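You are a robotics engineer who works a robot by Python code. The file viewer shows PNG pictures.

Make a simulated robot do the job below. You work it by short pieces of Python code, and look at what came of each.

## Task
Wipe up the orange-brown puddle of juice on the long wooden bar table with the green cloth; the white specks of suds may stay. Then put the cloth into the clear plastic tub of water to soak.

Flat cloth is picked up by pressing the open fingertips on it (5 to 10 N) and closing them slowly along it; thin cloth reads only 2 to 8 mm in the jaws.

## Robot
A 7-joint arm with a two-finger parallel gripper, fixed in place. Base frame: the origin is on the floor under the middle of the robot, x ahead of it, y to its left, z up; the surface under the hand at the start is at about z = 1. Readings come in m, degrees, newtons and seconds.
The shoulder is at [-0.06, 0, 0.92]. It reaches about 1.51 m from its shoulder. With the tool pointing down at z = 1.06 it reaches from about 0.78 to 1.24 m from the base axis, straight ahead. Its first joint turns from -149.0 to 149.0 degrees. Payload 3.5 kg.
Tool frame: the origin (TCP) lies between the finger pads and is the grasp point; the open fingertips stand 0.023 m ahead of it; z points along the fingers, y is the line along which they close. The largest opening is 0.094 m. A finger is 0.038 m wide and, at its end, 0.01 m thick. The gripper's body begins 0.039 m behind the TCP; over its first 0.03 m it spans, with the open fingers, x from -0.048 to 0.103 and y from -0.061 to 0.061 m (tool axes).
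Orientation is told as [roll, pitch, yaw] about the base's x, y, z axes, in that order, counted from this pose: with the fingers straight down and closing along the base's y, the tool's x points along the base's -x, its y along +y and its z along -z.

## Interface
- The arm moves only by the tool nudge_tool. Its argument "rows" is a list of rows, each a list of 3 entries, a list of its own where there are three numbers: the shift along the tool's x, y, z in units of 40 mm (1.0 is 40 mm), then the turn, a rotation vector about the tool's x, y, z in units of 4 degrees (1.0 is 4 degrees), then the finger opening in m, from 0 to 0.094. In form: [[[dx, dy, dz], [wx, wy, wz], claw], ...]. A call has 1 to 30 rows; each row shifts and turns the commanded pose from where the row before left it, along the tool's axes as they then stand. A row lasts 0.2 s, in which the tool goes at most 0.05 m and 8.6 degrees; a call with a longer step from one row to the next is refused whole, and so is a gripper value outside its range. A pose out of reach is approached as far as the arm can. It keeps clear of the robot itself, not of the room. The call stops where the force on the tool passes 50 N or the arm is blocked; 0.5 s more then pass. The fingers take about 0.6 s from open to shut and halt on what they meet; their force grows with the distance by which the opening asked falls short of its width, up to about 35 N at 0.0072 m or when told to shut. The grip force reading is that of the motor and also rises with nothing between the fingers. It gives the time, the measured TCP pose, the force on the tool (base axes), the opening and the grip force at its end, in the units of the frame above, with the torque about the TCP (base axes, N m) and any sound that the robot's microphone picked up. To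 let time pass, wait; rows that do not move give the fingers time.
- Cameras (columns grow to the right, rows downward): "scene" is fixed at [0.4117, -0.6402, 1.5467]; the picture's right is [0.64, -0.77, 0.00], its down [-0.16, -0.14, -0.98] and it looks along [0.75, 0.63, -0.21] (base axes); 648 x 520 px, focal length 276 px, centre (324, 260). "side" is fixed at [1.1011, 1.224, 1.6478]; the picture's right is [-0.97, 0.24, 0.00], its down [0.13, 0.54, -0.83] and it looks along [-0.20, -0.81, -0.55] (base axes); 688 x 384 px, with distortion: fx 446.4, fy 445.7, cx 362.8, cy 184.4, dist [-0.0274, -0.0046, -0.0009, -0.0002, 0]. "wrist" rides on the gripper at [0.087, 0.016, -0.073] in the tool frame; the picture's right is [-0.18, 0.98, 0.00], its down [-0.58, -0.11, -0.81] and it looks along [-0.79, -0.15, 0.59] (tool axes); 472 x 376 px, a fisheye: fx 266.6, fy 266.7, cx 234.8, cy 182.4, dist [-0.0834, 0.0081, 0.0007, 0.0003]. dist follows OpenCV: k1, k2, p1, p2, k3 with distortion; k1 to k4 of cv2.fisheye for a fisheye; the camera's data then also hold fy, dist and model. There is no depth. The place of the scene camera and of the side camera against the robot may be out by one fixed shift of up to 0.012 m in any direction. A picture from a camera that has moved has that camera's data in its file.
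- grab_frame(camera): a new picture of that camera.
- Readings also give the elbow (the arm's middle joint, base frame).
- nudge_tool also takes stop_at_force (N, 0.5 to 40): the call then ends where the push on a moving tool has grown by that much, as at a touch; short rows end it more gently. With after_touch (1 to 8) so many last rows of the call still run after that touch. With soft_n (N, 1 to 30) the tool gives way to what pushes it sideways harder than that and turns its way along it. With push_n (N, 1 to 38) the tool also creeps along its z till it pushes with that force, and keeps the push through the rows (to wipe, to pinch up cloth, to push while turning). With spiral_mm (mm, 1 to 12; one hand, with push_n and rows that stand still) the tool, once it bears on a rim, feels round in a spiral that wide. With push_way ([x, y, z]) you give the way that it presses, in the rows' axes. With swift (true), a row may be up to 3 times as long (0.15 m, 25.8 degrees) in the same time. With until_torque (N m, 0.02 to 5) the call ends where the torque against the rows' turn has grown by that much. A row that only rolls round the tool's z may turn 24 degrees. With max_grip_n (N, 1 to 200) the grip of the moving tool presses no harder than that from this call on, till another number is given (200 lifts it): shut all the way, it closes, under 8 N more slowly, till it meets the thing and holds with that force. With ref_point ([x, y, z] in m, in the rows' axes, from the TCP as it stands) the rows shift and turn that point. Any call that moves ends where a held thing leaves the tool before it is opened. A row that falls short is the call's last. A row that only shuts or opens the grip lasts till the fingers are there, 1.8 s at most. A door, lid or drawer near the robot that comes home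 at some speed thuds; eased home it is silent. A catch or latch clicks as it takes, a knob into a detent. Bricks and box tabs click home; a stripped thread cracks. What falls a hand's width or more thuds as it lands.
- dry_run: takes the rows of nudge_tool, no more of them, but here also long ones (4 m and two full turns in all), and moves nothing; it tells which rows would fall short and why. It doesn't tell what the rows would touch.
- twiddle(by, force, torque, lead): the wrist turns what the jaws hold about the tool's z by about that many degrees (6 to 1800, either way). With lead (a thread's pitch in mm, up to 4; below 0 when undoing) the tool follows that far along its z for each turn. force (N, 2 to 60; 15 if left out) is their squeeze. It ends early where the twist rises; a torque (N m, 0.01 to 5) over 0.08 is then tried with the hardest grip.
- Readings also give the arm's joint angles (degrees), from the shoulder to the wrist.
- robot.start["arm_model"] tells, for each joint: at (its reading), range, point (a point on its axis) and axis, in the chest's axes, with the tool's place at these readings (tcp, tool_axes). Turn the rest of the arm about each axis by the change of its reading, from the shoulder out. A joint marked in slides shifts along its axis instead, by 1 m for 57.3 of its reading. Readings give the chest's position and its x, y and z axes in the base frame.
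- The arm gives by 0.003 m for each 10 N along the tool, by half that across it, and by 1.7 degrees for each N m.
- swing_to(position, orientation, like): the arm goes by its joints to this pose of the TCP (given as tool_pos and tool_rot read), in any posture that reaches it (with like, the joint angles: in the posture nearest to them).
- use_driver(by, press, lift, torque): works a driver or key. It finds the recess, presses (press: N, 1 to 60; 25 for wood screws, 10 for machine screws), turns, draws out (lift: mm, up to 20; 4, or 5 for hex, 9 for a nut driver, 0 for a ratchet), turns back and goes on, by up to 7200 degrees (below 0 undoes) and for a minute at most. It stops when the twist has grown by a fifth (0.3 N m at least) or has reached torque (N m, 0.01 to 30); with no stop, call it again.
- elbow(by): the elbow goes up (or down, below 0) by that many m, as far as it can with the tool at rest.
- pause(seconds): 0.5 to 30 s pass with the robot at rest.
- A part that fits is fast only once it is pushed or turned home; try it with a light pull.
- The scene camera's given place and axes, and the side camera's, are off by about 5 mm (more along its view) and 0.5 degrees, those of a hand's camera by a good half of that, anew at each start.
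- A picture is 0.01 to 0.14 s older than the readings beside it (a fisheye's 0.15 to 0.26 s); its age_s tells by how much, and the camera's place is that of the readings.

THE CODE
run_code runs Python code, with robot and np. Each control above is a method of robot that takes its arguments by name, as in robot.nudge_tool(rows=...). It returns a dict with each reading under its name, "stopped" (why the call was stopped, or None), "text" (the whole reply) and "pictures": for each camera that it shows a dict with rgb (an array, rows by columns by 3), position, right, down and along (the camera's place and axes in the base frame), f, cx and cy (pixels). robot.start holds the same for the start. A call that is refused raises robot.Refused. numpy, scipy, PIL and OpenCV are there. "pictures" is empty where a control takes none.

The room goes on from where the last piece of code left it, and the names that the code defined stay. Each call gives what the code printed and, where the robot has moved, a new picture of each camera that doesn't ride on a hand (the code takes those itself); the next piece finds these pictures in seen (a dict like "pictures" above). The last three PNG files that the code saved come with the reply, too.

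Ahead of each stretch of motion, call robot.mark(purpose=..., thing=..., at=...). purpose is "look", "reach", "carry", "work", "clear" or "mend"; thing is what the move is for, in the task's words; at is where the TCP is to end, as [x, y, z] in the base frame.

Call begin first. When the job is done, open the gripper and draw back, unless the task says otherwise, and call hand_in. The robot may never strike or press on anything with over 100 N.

Request:
begin()

```text
The code runs in /workdir/runs/start0.
clock: 0.0
tool_pos: [0.9796, 0.4985, 1.2927]
tool_rot: [0.0, -0.2, 0.0]
force: [-0.1, -0.9, 0.3]
torque: [-0.03, -0.01, 0.01]
finger_gap: 0.0941
finger_force: 0.1
joint angles: [-25.6, 115.4, 21.0, 21.0, 0.0, -115.2, 25.6]
elbow: [0.8975, 0.4577, 1.4237]
chest position: [-0.0601, 0.0007, 0.9194]
chest axes: [[1.0, -0.0002, 0.0001], [0.0002, 1.0, -0.001], [-0.0001, 0.001, 1.0]]
at 0 s; pictures: scene, side
```

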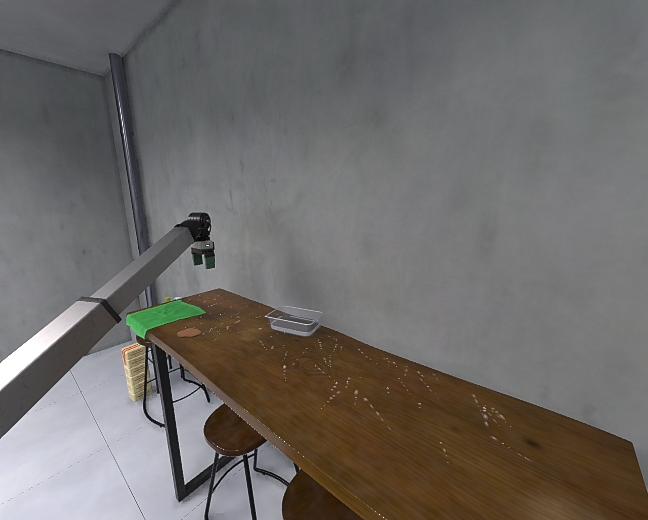

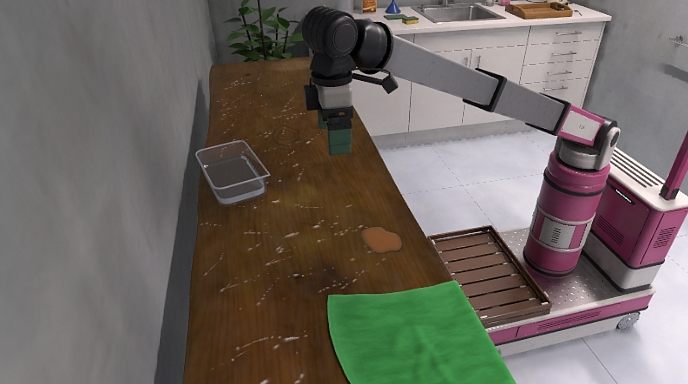

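```python
import cv2, json
from PIL import Image
print({k:(v if k!='pictures' else None) for k,v in robot.start.items()})
P={}
for c in ['scene','side','wrist']:
    r=robot.grab_frame(camera=c)
    P[c]=r['pictures'][c]
    print(c,{k:v for k,v in P[c].items() if k!='rgb'})
def save(rgb,name,box=None,s=2):
    im=Image.fromarray(np.asarray(rgb).astype(np.uint8))
    if box: im=im.crop(box)
    im=im.resize((int(im.width*s),int(im.height*s)),Image.LANCZOS); im.save(name)
save(P['wrist']['rgb'],'w.png',s=2.5)
save(P['side']['rgb'],'si.png',(170,100,540,384),s=3.5)
save(P['scene']['rgb'],'sc.png',(110,260,350,380),s=6)
```

```text
{'stopped': None, 'text': 'clock: 0.0\ntool_pos: [0.9796, 0.4985, 1.2927]\ntool_rot: [0.0, -0.2, 0.0]\nforce: [-0.1, -0.9, 0.3]\ntorque: [-0.03, -0.01, 0.01]\nfinger_gap: 0.0941\nfinger_force: 0.1\njoint angles: [-25.6, 115.4, 21.0, 21.0, 0.0, -115.2, 25.6]\nelbow: [0.8975, 0.4577, 1.4237]\nchest position: [-0.0601, 0.0007, 0.9194]\nchest axes: [[1.0, -0.0002, 0.0001], [0.0002, 1.0, -0.001], [-0.0001, 0.001, 1.0]]', 'clock': 0.0, 'tool_pos': [0.9796, 0.4985, 1.2927], 'tool_rot': [0.0, -0.2, 0.0], 'force': [-0.1, -0.9, 0.3], 'torque': [-0.03, -0.01, 0.01], 'finger_gap': 0.0941, 'finger_force': 0.1, 'joint angles': [-25.6, 115.4, 21.0, 21.0, 0.0, -115.2, 25.6], 'elbow': [0.8975, 0.4577, 1.4237], 'chest position': [-0.0601, 0.0007, 0.9194], 'chest axes': [[1.0, -0.0002, 0.0001], [0.0002, 1.0, -0.001], [-0.0001, 0.001, 1.0]], 'pictures': None, 'arm_model': {'at': [-25.58, 115.38, 20.99, 21.04, 0.0, -115.16, 25.59], 'range': [[-147.0, 147.0], [38.0, 138.0], [0.0, 23.0], [0.0, 23.0], [-164.0, 164.0], [-115.0, 115.0], [-172.0, 172.0]], 'point': [[0.0, -0.0008, -0.1291], [0.0, -0.0009, 0.0009], [0.6408, 0.3054, 0.3382], [0.9564, 0.4563, 0.5043], [0.9564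, 0.4563, 0.5043], [1.0379, 0.4953, 0.5472], [1.0381, 0.4954, 0.4822]], 'axis': [[-0.0001, 0.001, -1.0], [0.4318, -0.902, -0.0009], [0.815, 0.3897, 0.429], [0.815, 0.3897, 0.429], [0.815, 0.3897, 0.429], [0.4318, -0.902, -0.0009], [0.0034, 0.0026, -1.0]], 'slides': [False, False, True, True, False, False, False], 'tcp': [1.0384, 0.4957, 0.3752], 'tool_axes': [[-1.0, 0.0003, -0.0034], [0.0003, 1.0, 0.0026], [0.0034, 0.0026, -1.0]]}}
scene {'position': array([ 0.4117, -0.6402,  1.5467]), 'right': array([ 0.6431, -0.7658,  0.    ]), 'down': array([-0.1632, -0.137 , -0.977 ]), 'along': array([ 0.7482,  0.6283, -0.2131]), 'f': 276.1, 'cx': 324.0, 'cy': 260.0, 'age_s': 0.12}
side {'position': array([1.1011, 1.224 , 1.6478]), 'right': array([-0.97 ,  0.243,  0.   ]), 'down': array([ 0.1345,  0.5369, -0.8328]), 'along': array([-0.2024, -0.8079, -0.5535]), 'f': 446.4, 'cx': 362.8, 'cy': 184.4, 'fy': 445.7, 'dist': array([-0.0274, -0.0046, -0.0009, -0.0002,  0.    ]), 'model': 'radial', 'age_s': 0.1}
wrist {'position': array([0.8919, 0.5149, 1.3649]), 'right': array([0.185 , 0.9827, 0.0015]), 'down': array([ 0.579 , -0.1102,  0.8078]), 'along': array([ 0.7941, -0.1486, -0.5893]), 'f': 266.6, 'cx': 234.8, 'cy': 182.4, 'fy': 266.7, 'dist': array([-0.0834,  0.0081,  0.0007,  0.0003]), 'model': 'fisheye', 'age_s': 0.184}
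at 0 s; pictures: w.png, si.png, sc.png
```

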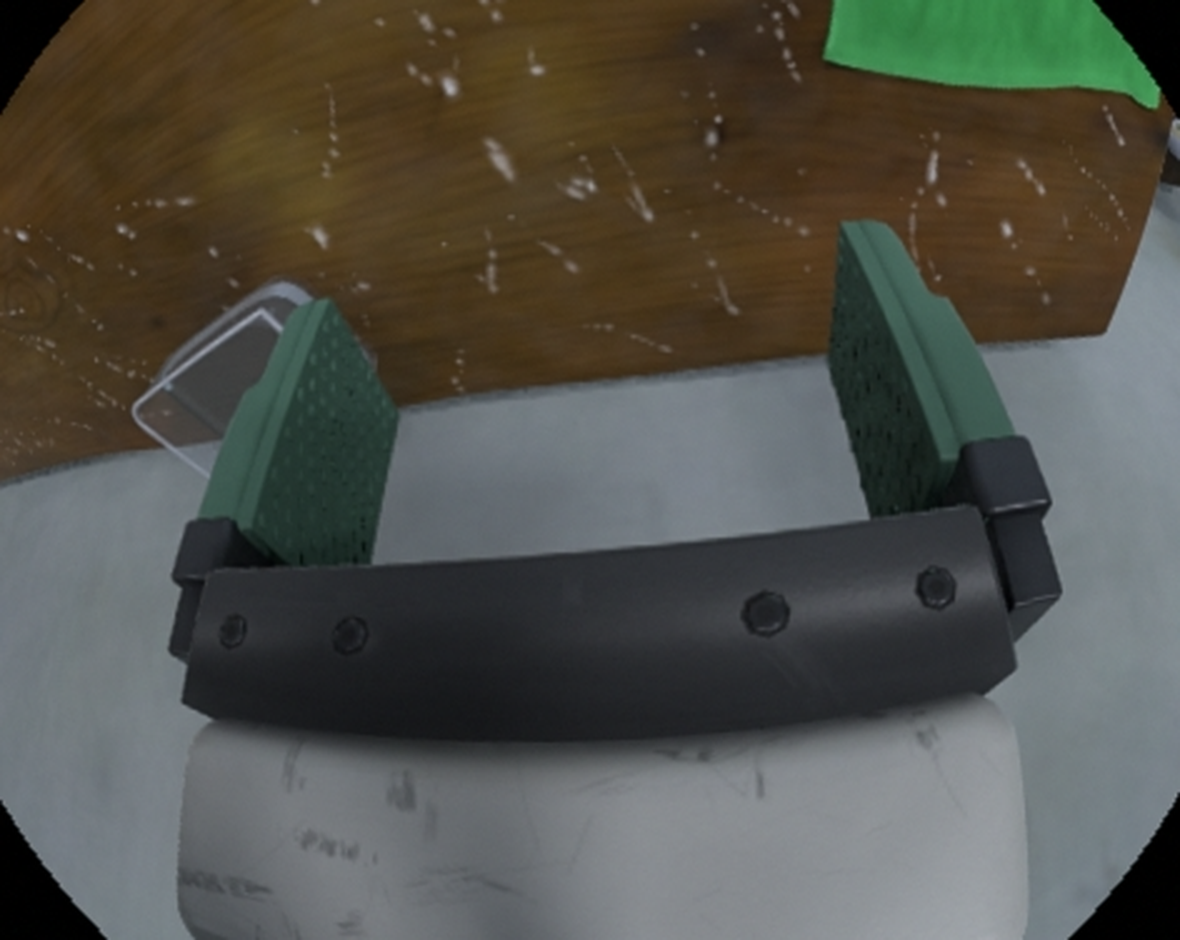

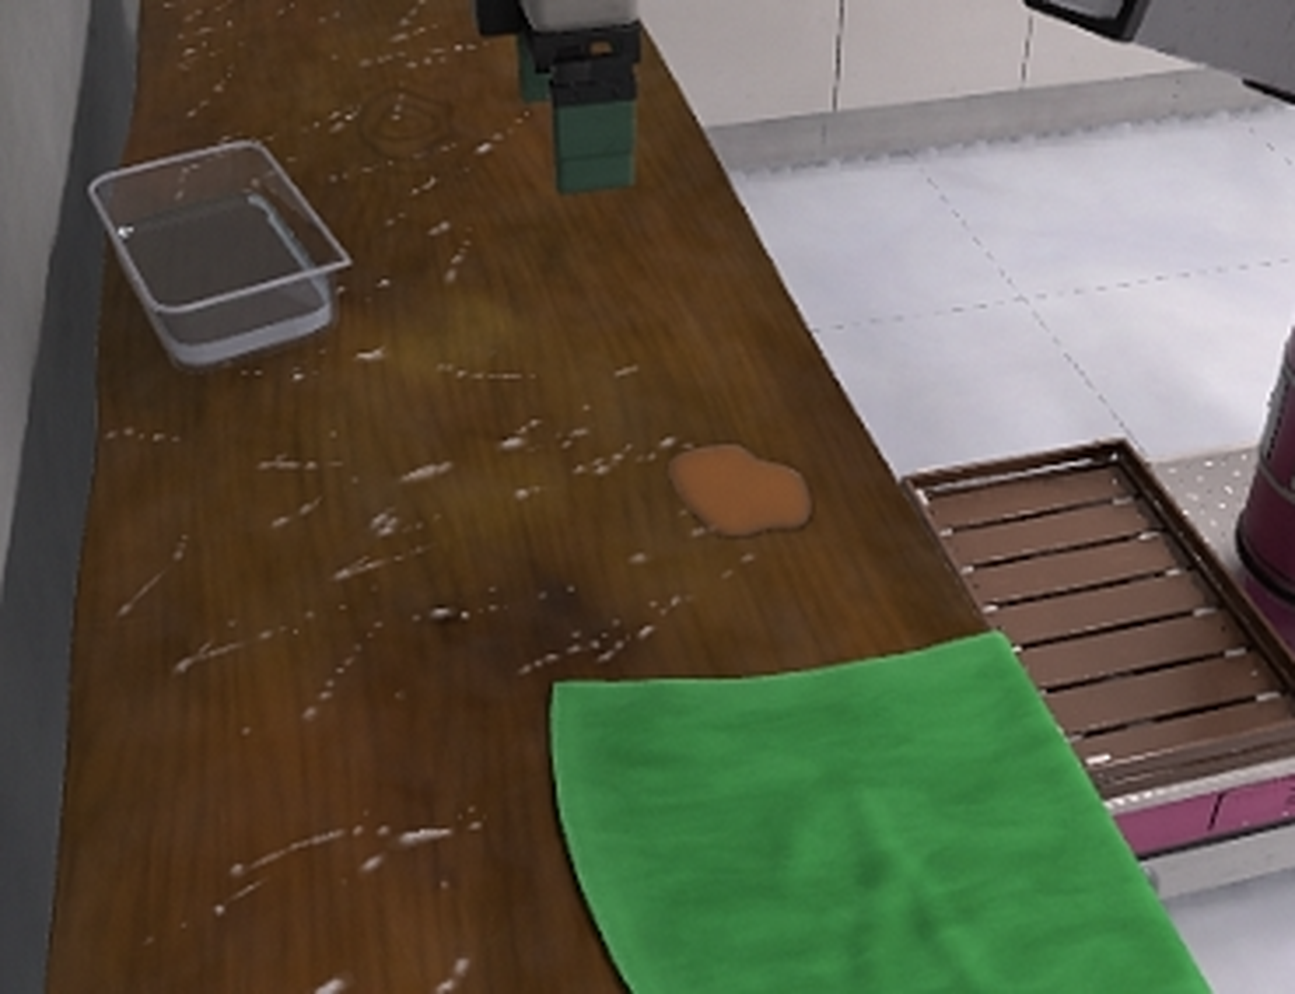

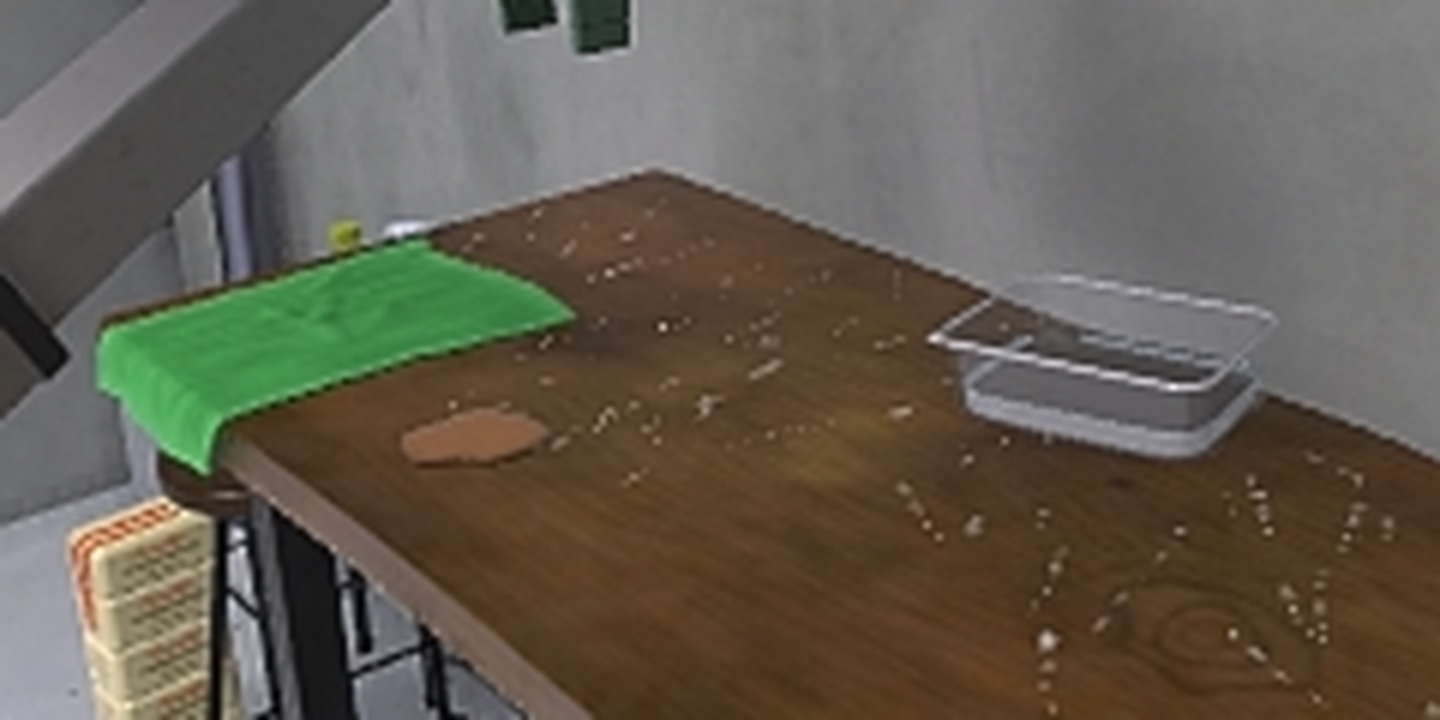

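```python
def ray(p,u,v):
    K=np.array([[p['f'],0,p['cx']],[0,p.get('fy',p['f']),p['cy']],[0,0,1.]])
    pt=np.array([[[u,v]]],float)
    m=p.get('model')
    if m=='fisheye': x,y=cv2.fisheye.undistortPoints(pt,K,np.array(p['dist'],float))[0,0]
    elif m: x,y=cv2.undistortPoints(pt,K,np.array(p['dist'],float))[0,0]
    else: x,y=(u-p['cx'])/p['f'],(v-p['cy'])/p['f']
    d=x*np.array(p['right'])+y*np.array(p['down'])+np.array(p['along'])
    return np.array(p['position']),d/np.linalg.norm(d)
def onz(p,u,v,z):
    o,d=ray(p,u,v); return o+d*(z-o[2])/d[2]
def proj(p,X):
    X=np.atleast_2d(np.array(X,float))-np.array(p['position'])
    C=np.stack([X@np.array(p['right']),X@np.array(p['down']),X@np.array(p['along'])],1)
    K=np.array([[p['f'],0,p['cx']],[0,p.get('fy',p['f']),p['cy']],[0,0,1.]])
    m=p.get('model')
    if m=='fisheye':
        r=np.hypot(C[:,0],C[:,1]); th=np.arctan2(r,C[:,2]); k=p['dist']
        td=th*(1+k[0]*th**2+k[1]*th**4+k[2]*th**6+k[3]*th**8); s=td/np.maximum(r,1e-9)
        return np.stack([K[0,0]*C[:,0]*s+K[0,2],K[1,1]*C[:,1]*s+K[1,2]],1)
    x=C[:,0]/C[:,2]; y=C[:,1]/C[:,2]
    if m:
        k1,k2,p1,p2,k3=p['dist']; r2=x*x+y*y; g=1+k1*r2+k2*r2**2+k3*r2**3
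        x,y=x*g+2*p1*x*y+p2*(r2+2*x*x), y*g+p1*(r2+2*y*y)+2*p2*x*y
    return np.stack([K[0,0]*x+K[0,2],K[1,1]*y+K[1,2]],1)
def tri(*obs):
    A=np.zeros((3,3));b=np.zeros(3);R=[]
    for p,u,v in obs:
        o,d=ray(p,u,v);M=np.eye(3)-np.outer(d,d);A+=M;b+=M@o;R.append((M,o))
    X=np.linalg.solve(A,b)
    return X.round(4),[round(float(np.linalg.norm(M@(X-o))),4) for M,o in R]
sc=lambda u,v:(P['scene'],110+u/6-.5,260+v/6-.5)
si=lambda u,v:(P['side'],170+u/3.5-.5,100+v/3.5-.5)
wr=lambda u,v:(P['wrist'],u/2.5-.5,v/2.5-.5)
print('cloth corner',tri(sc(577,318),si(553,683),wr(826,59)))
print('cloth corner2',tri(sc(428,240),wr(1157,107)))
print('table corner',tri(sc(655,169),wr(1107,333)))
print('puddle',tri(sc(474,435),si(741,490)))
print('speck',tri(sc(663,326),si(443,612),wr(712,137)))
print('speck',tri(sc(900,412),si(371,354),wr(318,237)))
print('speck',tri(sc(707,404),si(514,441),wr(449,86)))
print('tub c1',tri(sc(930,340),si(350,263),wr(263,311)))
print('tub c2',tri(sc(1200,390),si(255,141),wr(133,410)))
print('tub c3',tri(sc(1280,318),si(88,186)))
print('tub c4',tri(sc(1050,275),si(160,314)))
def ortho(p,z,x0,x1,y0,y1,res=0.001):
    # image: up = +x, left = +y
    xs=np.arange(x1,x0,-res); ys=np.arange(y1,y0,-res)
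    X,Y=np.meshgrid(xs,ys,indexing='ij')
    uv=proj(p,np.stack([X.ravel(),Y.ravel(),np.full(X.size,z)],1)).reshape(X.shape+(2,)).astype(np.float32)
    im=cv2.remap(np.asarray(p['rgb']).astype(np.uint8),uv[...,0],uv[...,1],cv2.INTER_CUBIC)
    im=np.ascontiguousarray(im)
    for x in np.arange(np.ceil(x0*10)/10,x1,0.1):
        r=int((x1-x)/res); cv2.line(im,(0,r),(im.shape[1],r),(90,90,255),1); cv2.putText(im,'%.1f'%x,(2,r-2),0,.45,(255,255,0))
    for y in np.arange(np.ceil(y0*10)/10,y1,0.1):
        c=int((y1-y)/res); cv2.line(im,(c,0),(c,im.shape[0]),(90,90,255),1); cv2.putText(im,'%.1f'%y,(c+2,12),0,.45,(255,255,0))
    return im
```

```text
cloth corner (array([1.0211, 0.6326, 1.0004]), [0.0049, 0.0015, 0.0036])
cloth corner2 (array([1.025 , 0.9343, 0.9942]), [0.0006, 0.0006])
table corner (array([1.2667, 0.9463, 1.0045]), [0.0041, 0.0041])
puddle (array([0.874 , 0.4991, 0.9959]), [0.0032, 0.0032])
speck (array([1.0682, 0.5627, 1.0003]), [0.014, 0.0061, 0.0096])
speck (array([1.0899, 0.2916, 0.9993]), [0.0053, 0.0036, 0.0053])
speck (array([1.0079, 0.4138, 0.9976]), [0.0052, 0.0017, 0.0048])
tub c1 (array([1.0971, 0.2643, 1.0607]), [0.0038, 0.0029, 0.0051])
tub c2 (array([1.1588, 0.0622, 1.0598]), [0.0006, 0.0009, 0.0012])
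tub c3 (array([1.2867, 0.1019, 1.0575]), [0.0007, 0.0007])
tub c4 (array([1.2304, 0.2939, 1.0575]), [0.0032, 0.0032])
at 0 s; pictures: none, as the robot has not moved
```

```python
a=ortho(P['side'],0.999,0.68,1.4,-0.05,1.05); b=ortho(P['scene'],0.999,0.68,1.4,-0.05,1.05)
Image.fromarray(a).save('a.png');Image.fromarray(b).save('b.png')
c=[ortho(P[k],1.059,1.0,1.4,-0.02,0.38,0.0008) for k in P]
Image.fromarray(np.hstack(c)).save('c.png')
```

```text
at 0 s; pictures: a.png, b.png, c.png
```

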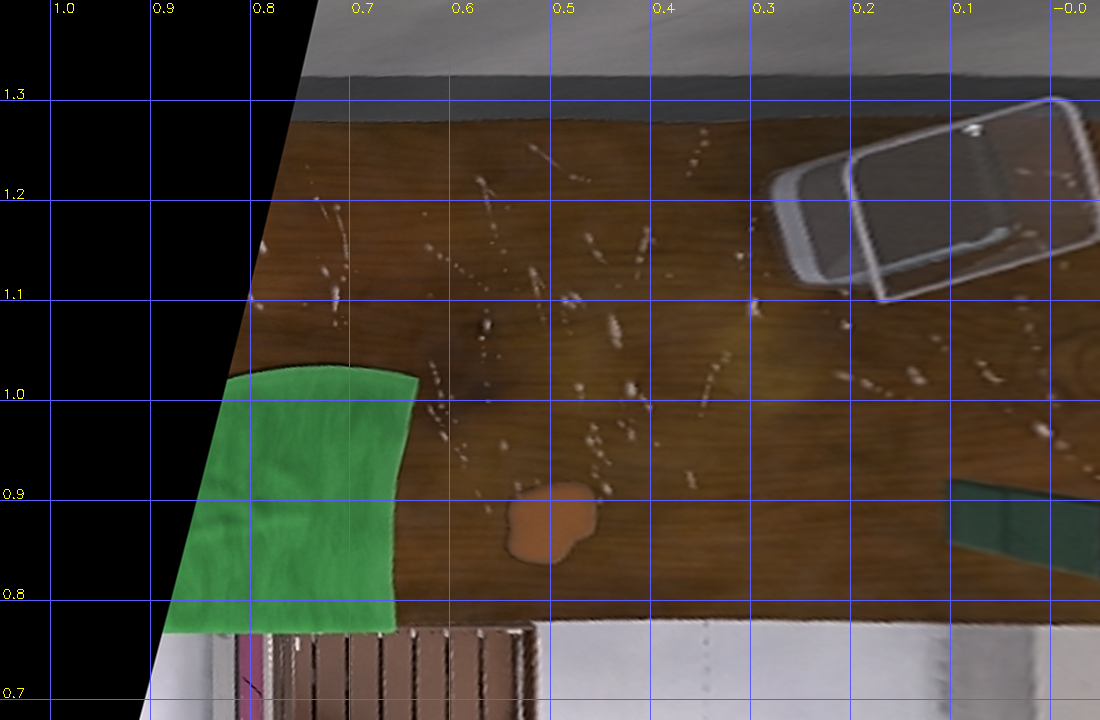

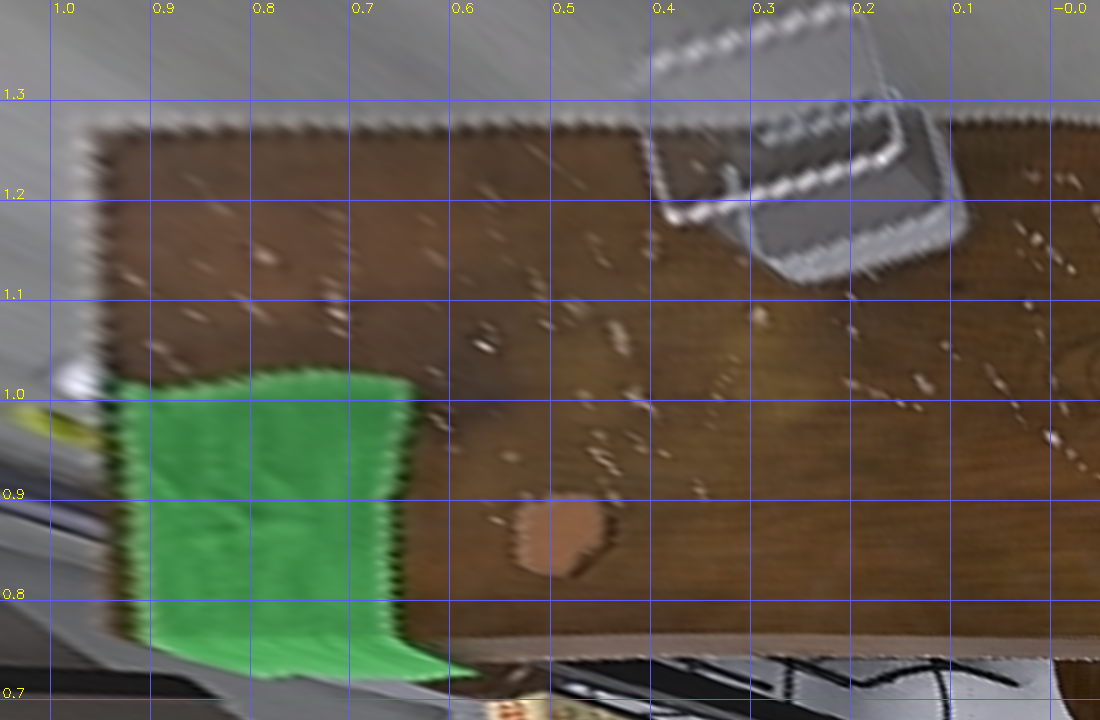

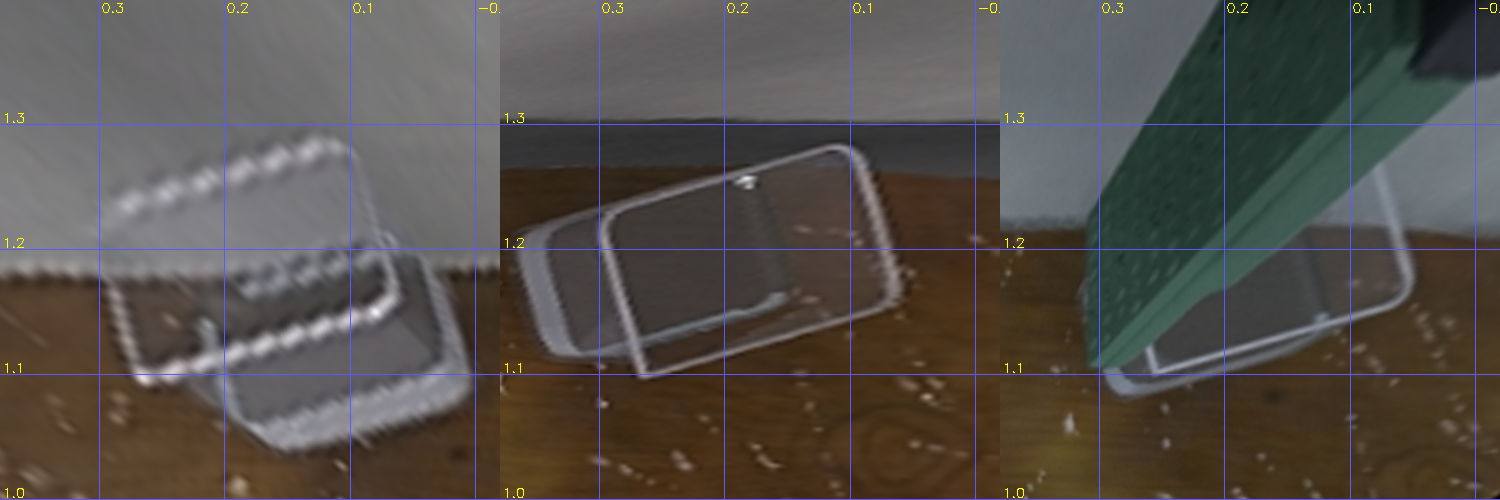

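```python
from scipy.spatial.transform import Rotation as Rot, Slerp
from scipy.interpolate import CubicSpline, PchipInterpolator
R0=np.diag([-1.,1,-1])
def Rof(rpy): return Rot.from_euler('xyz',rpy,degrees=True).as_matrix()@R0
S=dict(robot.start)
def rows_from(p0,Rs0,poses,claws):
    rows=[];p=np.array(p0,float);R=Rs0
    for (q,Rq),c in zip(poses,claws):
        d=R.T@(np.array(q)-p)/0.04; w=Rot.from_matrix(R.T@Rq).as_rotvec(degrees=True)/4
        rows.append([[float(x) for x in d],[float(x) for x in w],float(c)]); p=np.array(q,float);R=Rq
    return rows
def bez(ctrl,n=400):
    from math import comb
    C=np.array(ctrl,float);k=len(C)-1;t=np.linspace(0,1,n)[:,None]
    return sum(comb(k,i)*t**i*(1-t)**(k-i)*C[i] for i in range(k+1))
def prof(n,a=0.3):
    t=(np.arange(n)+.5)/n; v=np.minimum(1,np.minimum(t/a,(1-t)/a)); v=np.sin(v*np.pi/2); s=np.cumsum(v); return s/s[-1]
def along(curve,s):
    L=np.r_[0,np.cumsum(np.linalg.norm(np.diff(curve,axis=0),axis=1))]
    return np.stack([np.interp(s*L[-1],L,curve[:,i]) for i in range(3)],1),L[-1]
def plan(ctrl,rpy,claw,n,p0=None,rpy0=None,a=0.3):
    p0=np.array(S['tool_pos'] if p0 is None else p0,float); Ra=Rof(S['tool_rot'] if rpy0 is None else rpy0); Rb=Rof(rpy)
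    s=prof(n,a); pts,L=along(bez([p0]+list(ctrl)),s)
    sl=Slerp([0,1],Rot.from_matrix([Ra,Rb])); Rs=sl(np.clip(s,0,1)).as_matrix()
    cl=claw if hasattr(claw,'__len__') else [claw]*n
    rows=rows_from(p0,Ra,list(zip(pts,Rs)),cl)
    print('len %.3f maxstep %.3f maxturn %.1f'%(L,max(np.linalg.norm(r[0]) for r in rows)*.04,max(np.linalg.norm(r[1]) for r in rows)*4))
    return rows
def go(rows,**k):
    global S
    r=robot.nudge_tool(rows=rows,**k); S=r
    print('stopped:',r['stopped']); print('\n'.join(l for l in r['text'].split('\n') if not l.startswith('chest')))
    return r
def grab(c): return robot.grab_frame(camera=c)['pictures'][c]
G=np.array([0.878,0.785])
rows=plan([[0.90,0.72,1.24],[G[0],G[1],1.17],[G[0],G[1],1.075]],[0,0,0],0.094,13)
print(robot.dry_run(rows=rows)['text'])
for tp,rp in [([1.192,0.179,1.30],[0,-20,0]),([1.192,0.179,1.28],[0,-12,16]),([1.192,0.179,1.08],[0,0,16]),([1.192,0.179,1.08],[0,0,-74]),([0.878,0.785,1.27],[0,0,0])]:
    print(tp,rp,robot.dry_run(rows=rows_from(S['tool_pos'],Rof(S['tool_rot']),[(tp,Rof(rp))],[0.094]))['text'])
```

```text
len 0.405 maxstep 0.040 maxturn 0.0
every row is in reach
[1.192, 0.179, 1.3] [0, -20, 0] every row is in reach
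[1.192, 0.179, 1.28] [0, -12, 16] would fall short: row 1 (row 1: the arm would meet the robot's body; short by 0.31 m and 16.0 degrees; another posture of the arm reaches the last pose)
[1.192, 0.179, 1.08] [0, 0, 16] would fall short: row 1 (row 1: the arm would meet the robot's body; short by 0.356 m and 13.0 degrees; another posture of the arm reaches the last pose)
[1.192, 0.179, 1.08] [0, 0, -74] every row is in reach
[0.878, 0.785, 1.27] [0, 0, 0] every row is in reach
at 0 s; pictures: scene, side
```

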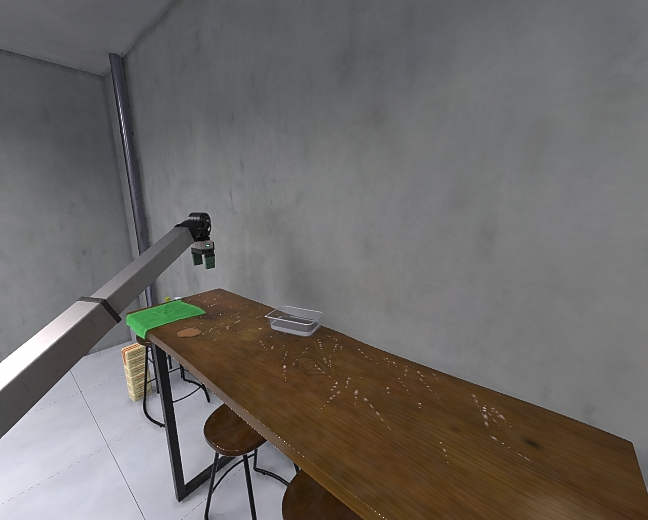

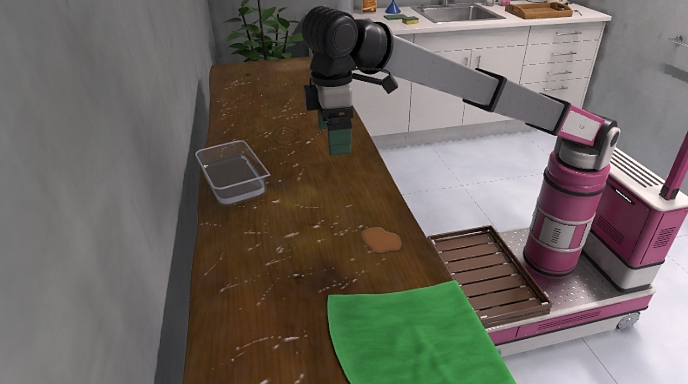

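```python
G=np.array([0.876,0.786])
rows=plan([[0.91,0.70,1.23],[G[0],G[1],1.16],[G[0],G[1],1.048]],[0,0,0],0.094,14)
d=robot.dry_run(rows=rows)['text']; print(d)
if 'every row' in d:
    robot.mark(purpose='reach',thing='green cloth',at=[G[0],G[1],1.025])
    go(rows)
    w=grab('wrist'); save(w['rgb'],'w.png',s=2)
```

```text
len 0.421 maxstep 0.038 maxturn 0.0
every row is in reach
stopped: None
clock: 3.9
tool_pos: [0.8741, 0.7846, 1.0494]
tool_rot: [0.0, -0.2, 0.0]
force: [-0.2, 0.9, -0.8]
torque: [0.01, 0.04, 0.02]
finger_gap: 0.0941
finger_force: 0.0
joint angles: [-40.0, 104.0, 20.5, 20.5, -0.1, -103.8, 40.0]
elbow: [0.7981, 0.7234, 1.1982]
joints allow a turn about the tool's z of: [130.0, -210.0]
at 4 s; pictures: scene, side, w.png
```

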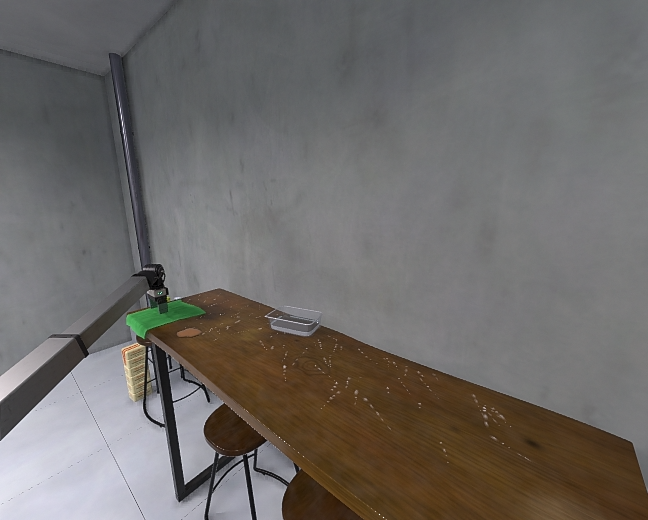

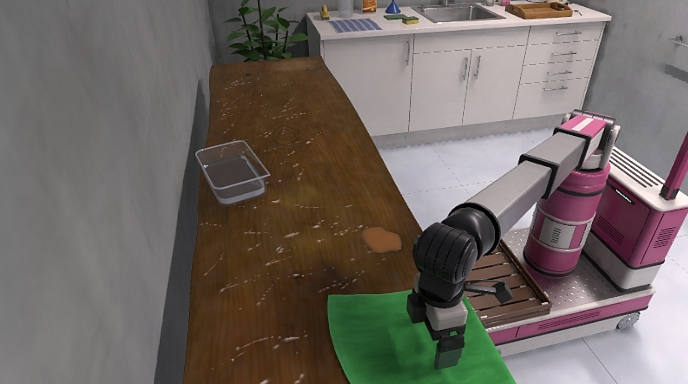

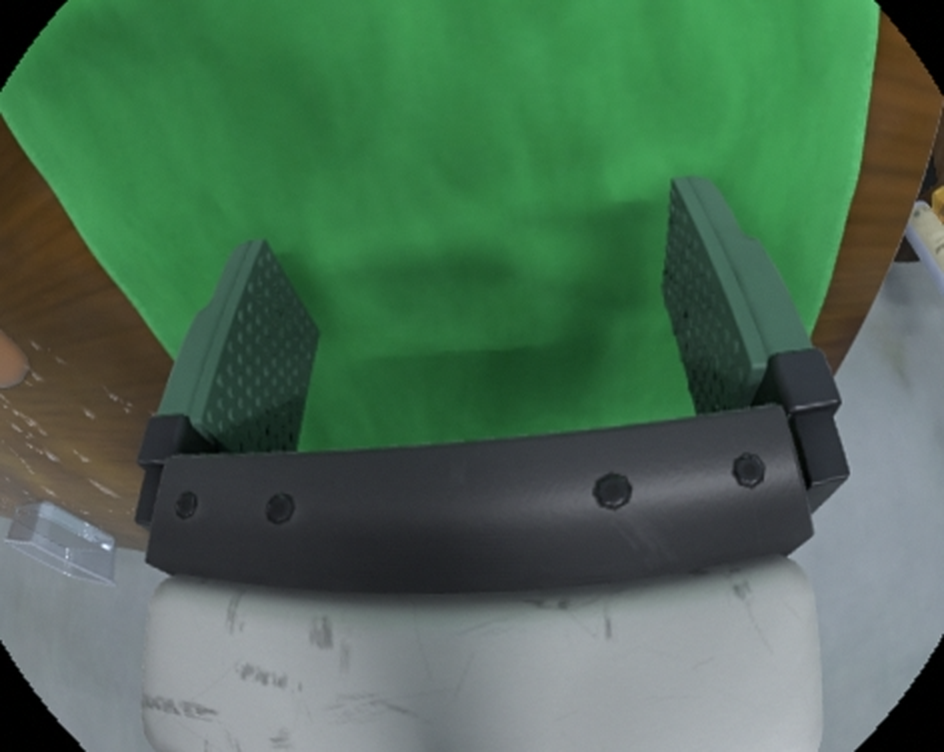

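```python
for u,v in [(0,105),(90,245),(175,360),(880,20),(858,180),(815,325)]:
    print(onz(w,u/2,v/2,1.001).round(3))
robot.mark(purpose='reach',thing='green cloth',at=[G[0],G[1],1.025])
rows=[[[0,0,0.005/0.04],[0,0,0],0.094]]*3+[[[0,0,0.003/0.04],[0,0,0],0.094]]*7
go(rows,stop_at_force=4)
```

```text
[0.78  0.647 1.001]
[0.851 0.649 1.001]
[0.922 0.645 1.001]
[0.812 0.911 1.001]
[0.872 0.914 1.001]
[0.948 0.918 1.001]
stopped: stopped in row 9: the force on the tool changed by as much as was asked; the commanded pose now lies on the row's line, as far along as the tool got
clock: 6.2
tool_pos: [0.875, 0.7848, 1.0255]
tool_rot: [0.0, -0.2, 0.0]
force: [0.3, 0.1, 0.9]
torque: [0.03, 0.01, 0.03]
finger_gap: 0.0941
finger_force: 0.0
joint angles: [-40.0, 102.9, 20.3, 20.4, -0.1, -102.7, 40.0]
elbow: [0.8021, 0.7181, 1.1758]
joints allow a turn about the tool's z of: [130.0, -210.0]
stopped in row 9: the force on the tool changed by as much as was asked; the commanded pose now lies on the row's line, as far along as the tool got
at 6 s; pictures: scene, side
```

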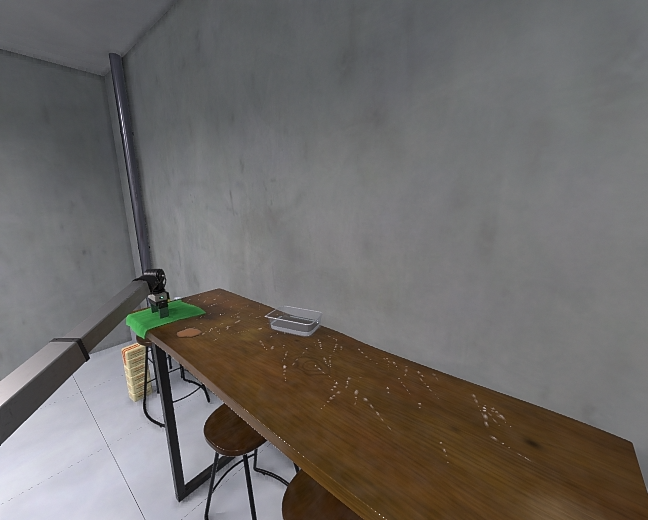

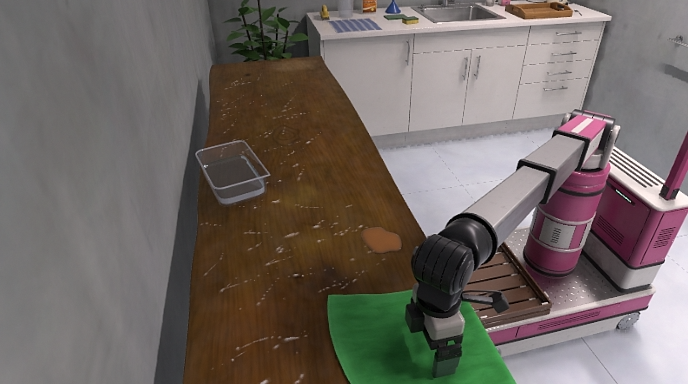

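```python
robot.mark(purpose='reach',thing='green cloth',at=[0.875,0.785,1.024])
rows=[[[0,0,0],[0,0,0],0.094]]*3+[[[0,0,0],[0,0,0],float(c)] for c in np.linspace(0.094,0,13)[1:]]+[[[0,0,0],[0,0,0],0.0]]*2
go(rows,push_n=7.5)
w=grab('wrist'); save(w['rgb'],'w.png',s=2)
s_=grab('side'); save(s_['rgb'],'si.png',(280,200,560,384),s=4)
```

```text
stopped: None
clock: 10.3
tool_pos: [0.8737, 0.7858, 1.0259]
tool_rot: [0.0, -0.2, 0.0]
force: [1.4, 0.1, 7.3]
mean force: [0.21, -0.05, 6.86]
torque: [0.02, 0.01, 0.02]
finger_gap: 0.0076
finger_force: 31.8
joint angles: [-40.0, 102.9, 20.4, 20.4, -0.1, -102.7, 40.0]
elbow: [0.8004, 0.7208, 1.1771]
joints allow a turn about the tool's z of: [130.0, -210.0]
at 10 s; pictures: scene, side, w.png, si.png
```

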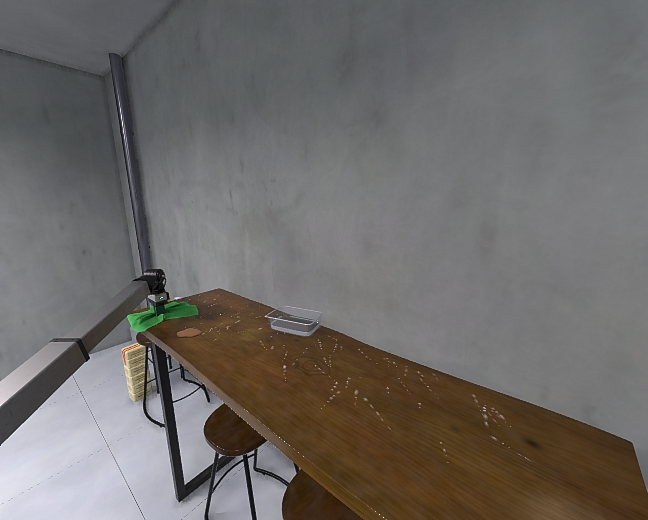

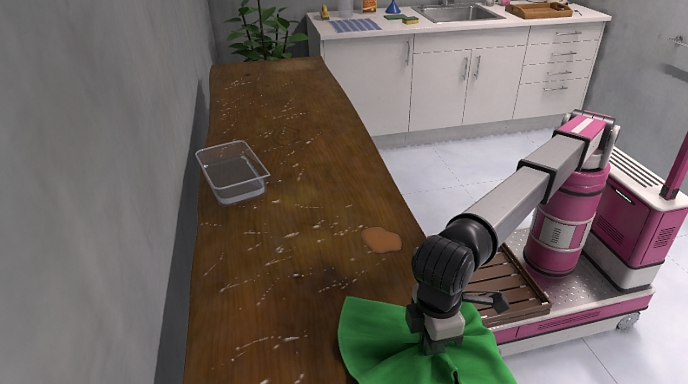

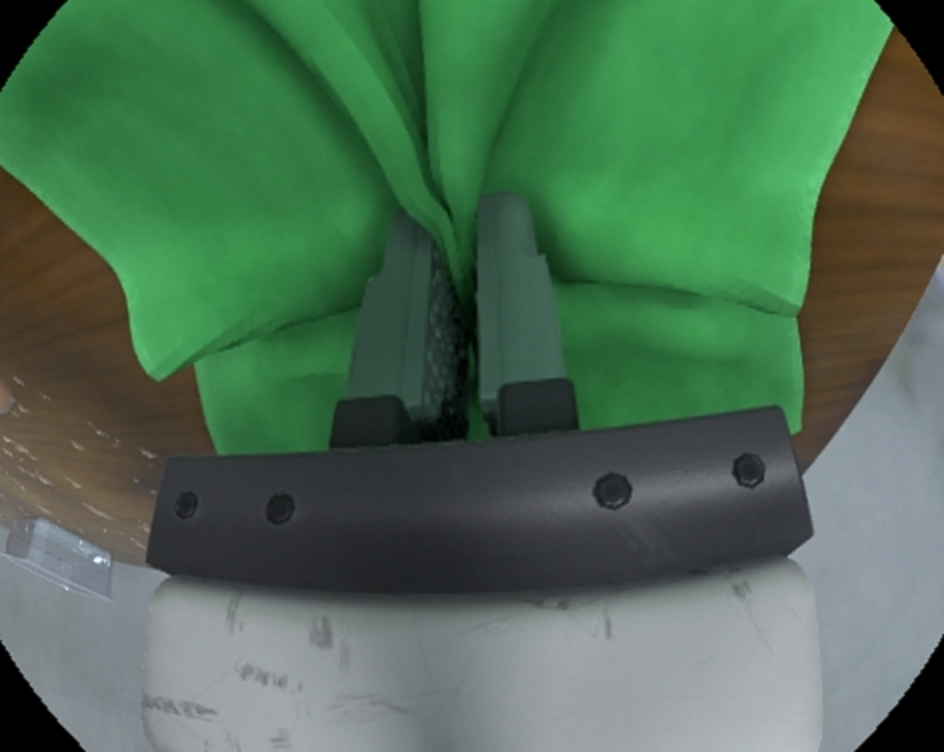

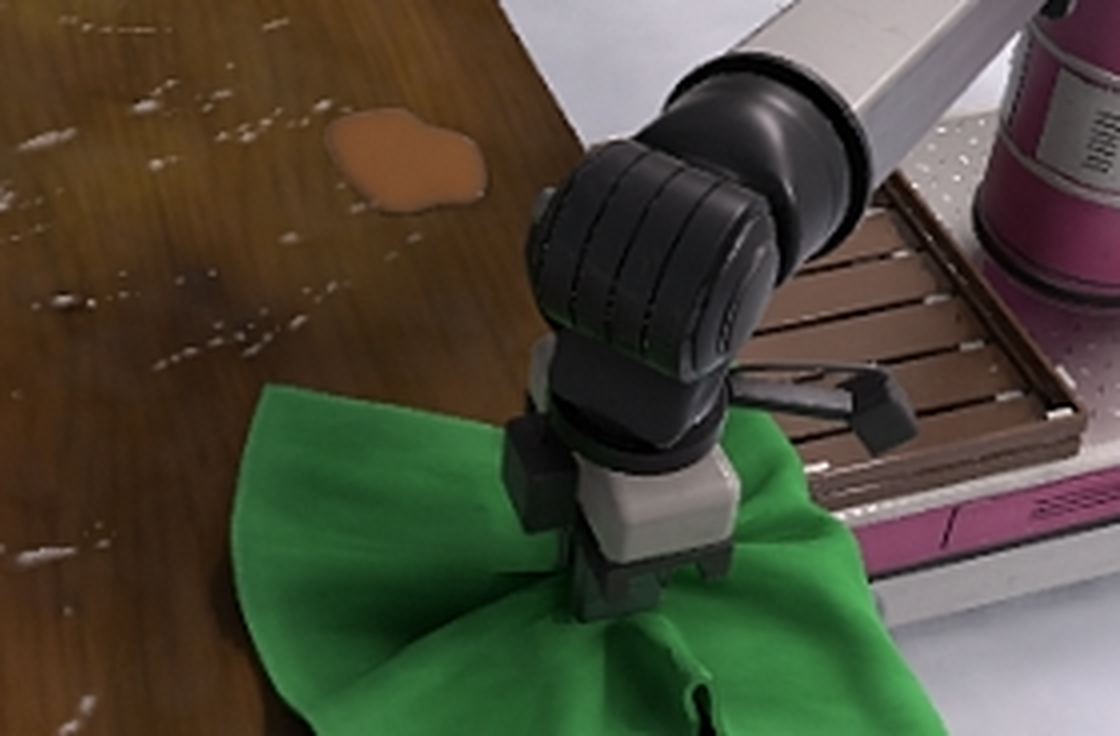

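```python
rows=plan([[0.874,0.786,1.14],[0.878,0.70,1.215],[0.88,0.56,1.20]],[0,0,0],0.0,14)
d=robot.dry_run(rows=rows)['text']; print(d)
if 'every row' in d:
    robot.mark(purpose='carry',thing='green cloth',at=[0.876,0.52,1.03])
    go(rows)
    w=grab('wrist'); save(w['rgb'],'w.png',s=2)
    s_=grab('side'); save(s_['rgb'],'si.png',(240,80,520,330),s=4)
    c_=grab('scene'); save(c_['rgb'],'sc.png',(110,230,350,380),s=6)
```

```text
len 0.328 maxstep 0.030 maxturn 0.0
every row is in reach
stopped: None
clock: 13.4
tool_pos: [0.8817, 0.5599, 1.1979]
tool_rot: [-0.1, -0.1, 0.0]
force: [-0.9, 0.7, -0.3]
torque: [0.0, -0.01, 0.05]
finger_gap: 0.0076
finger_force: 31.2
joint angles: [-30.7, 112.4, 18.4, 18.5, -0.1, -112.3, 30.7]
elbow: [0.8007, 0.5131, 1.3321]
joints allow a turn about the tool's z of: [140.0, -10.0]
at 15 s; pictures: scene, side, w.png, si.png, sc.png
```

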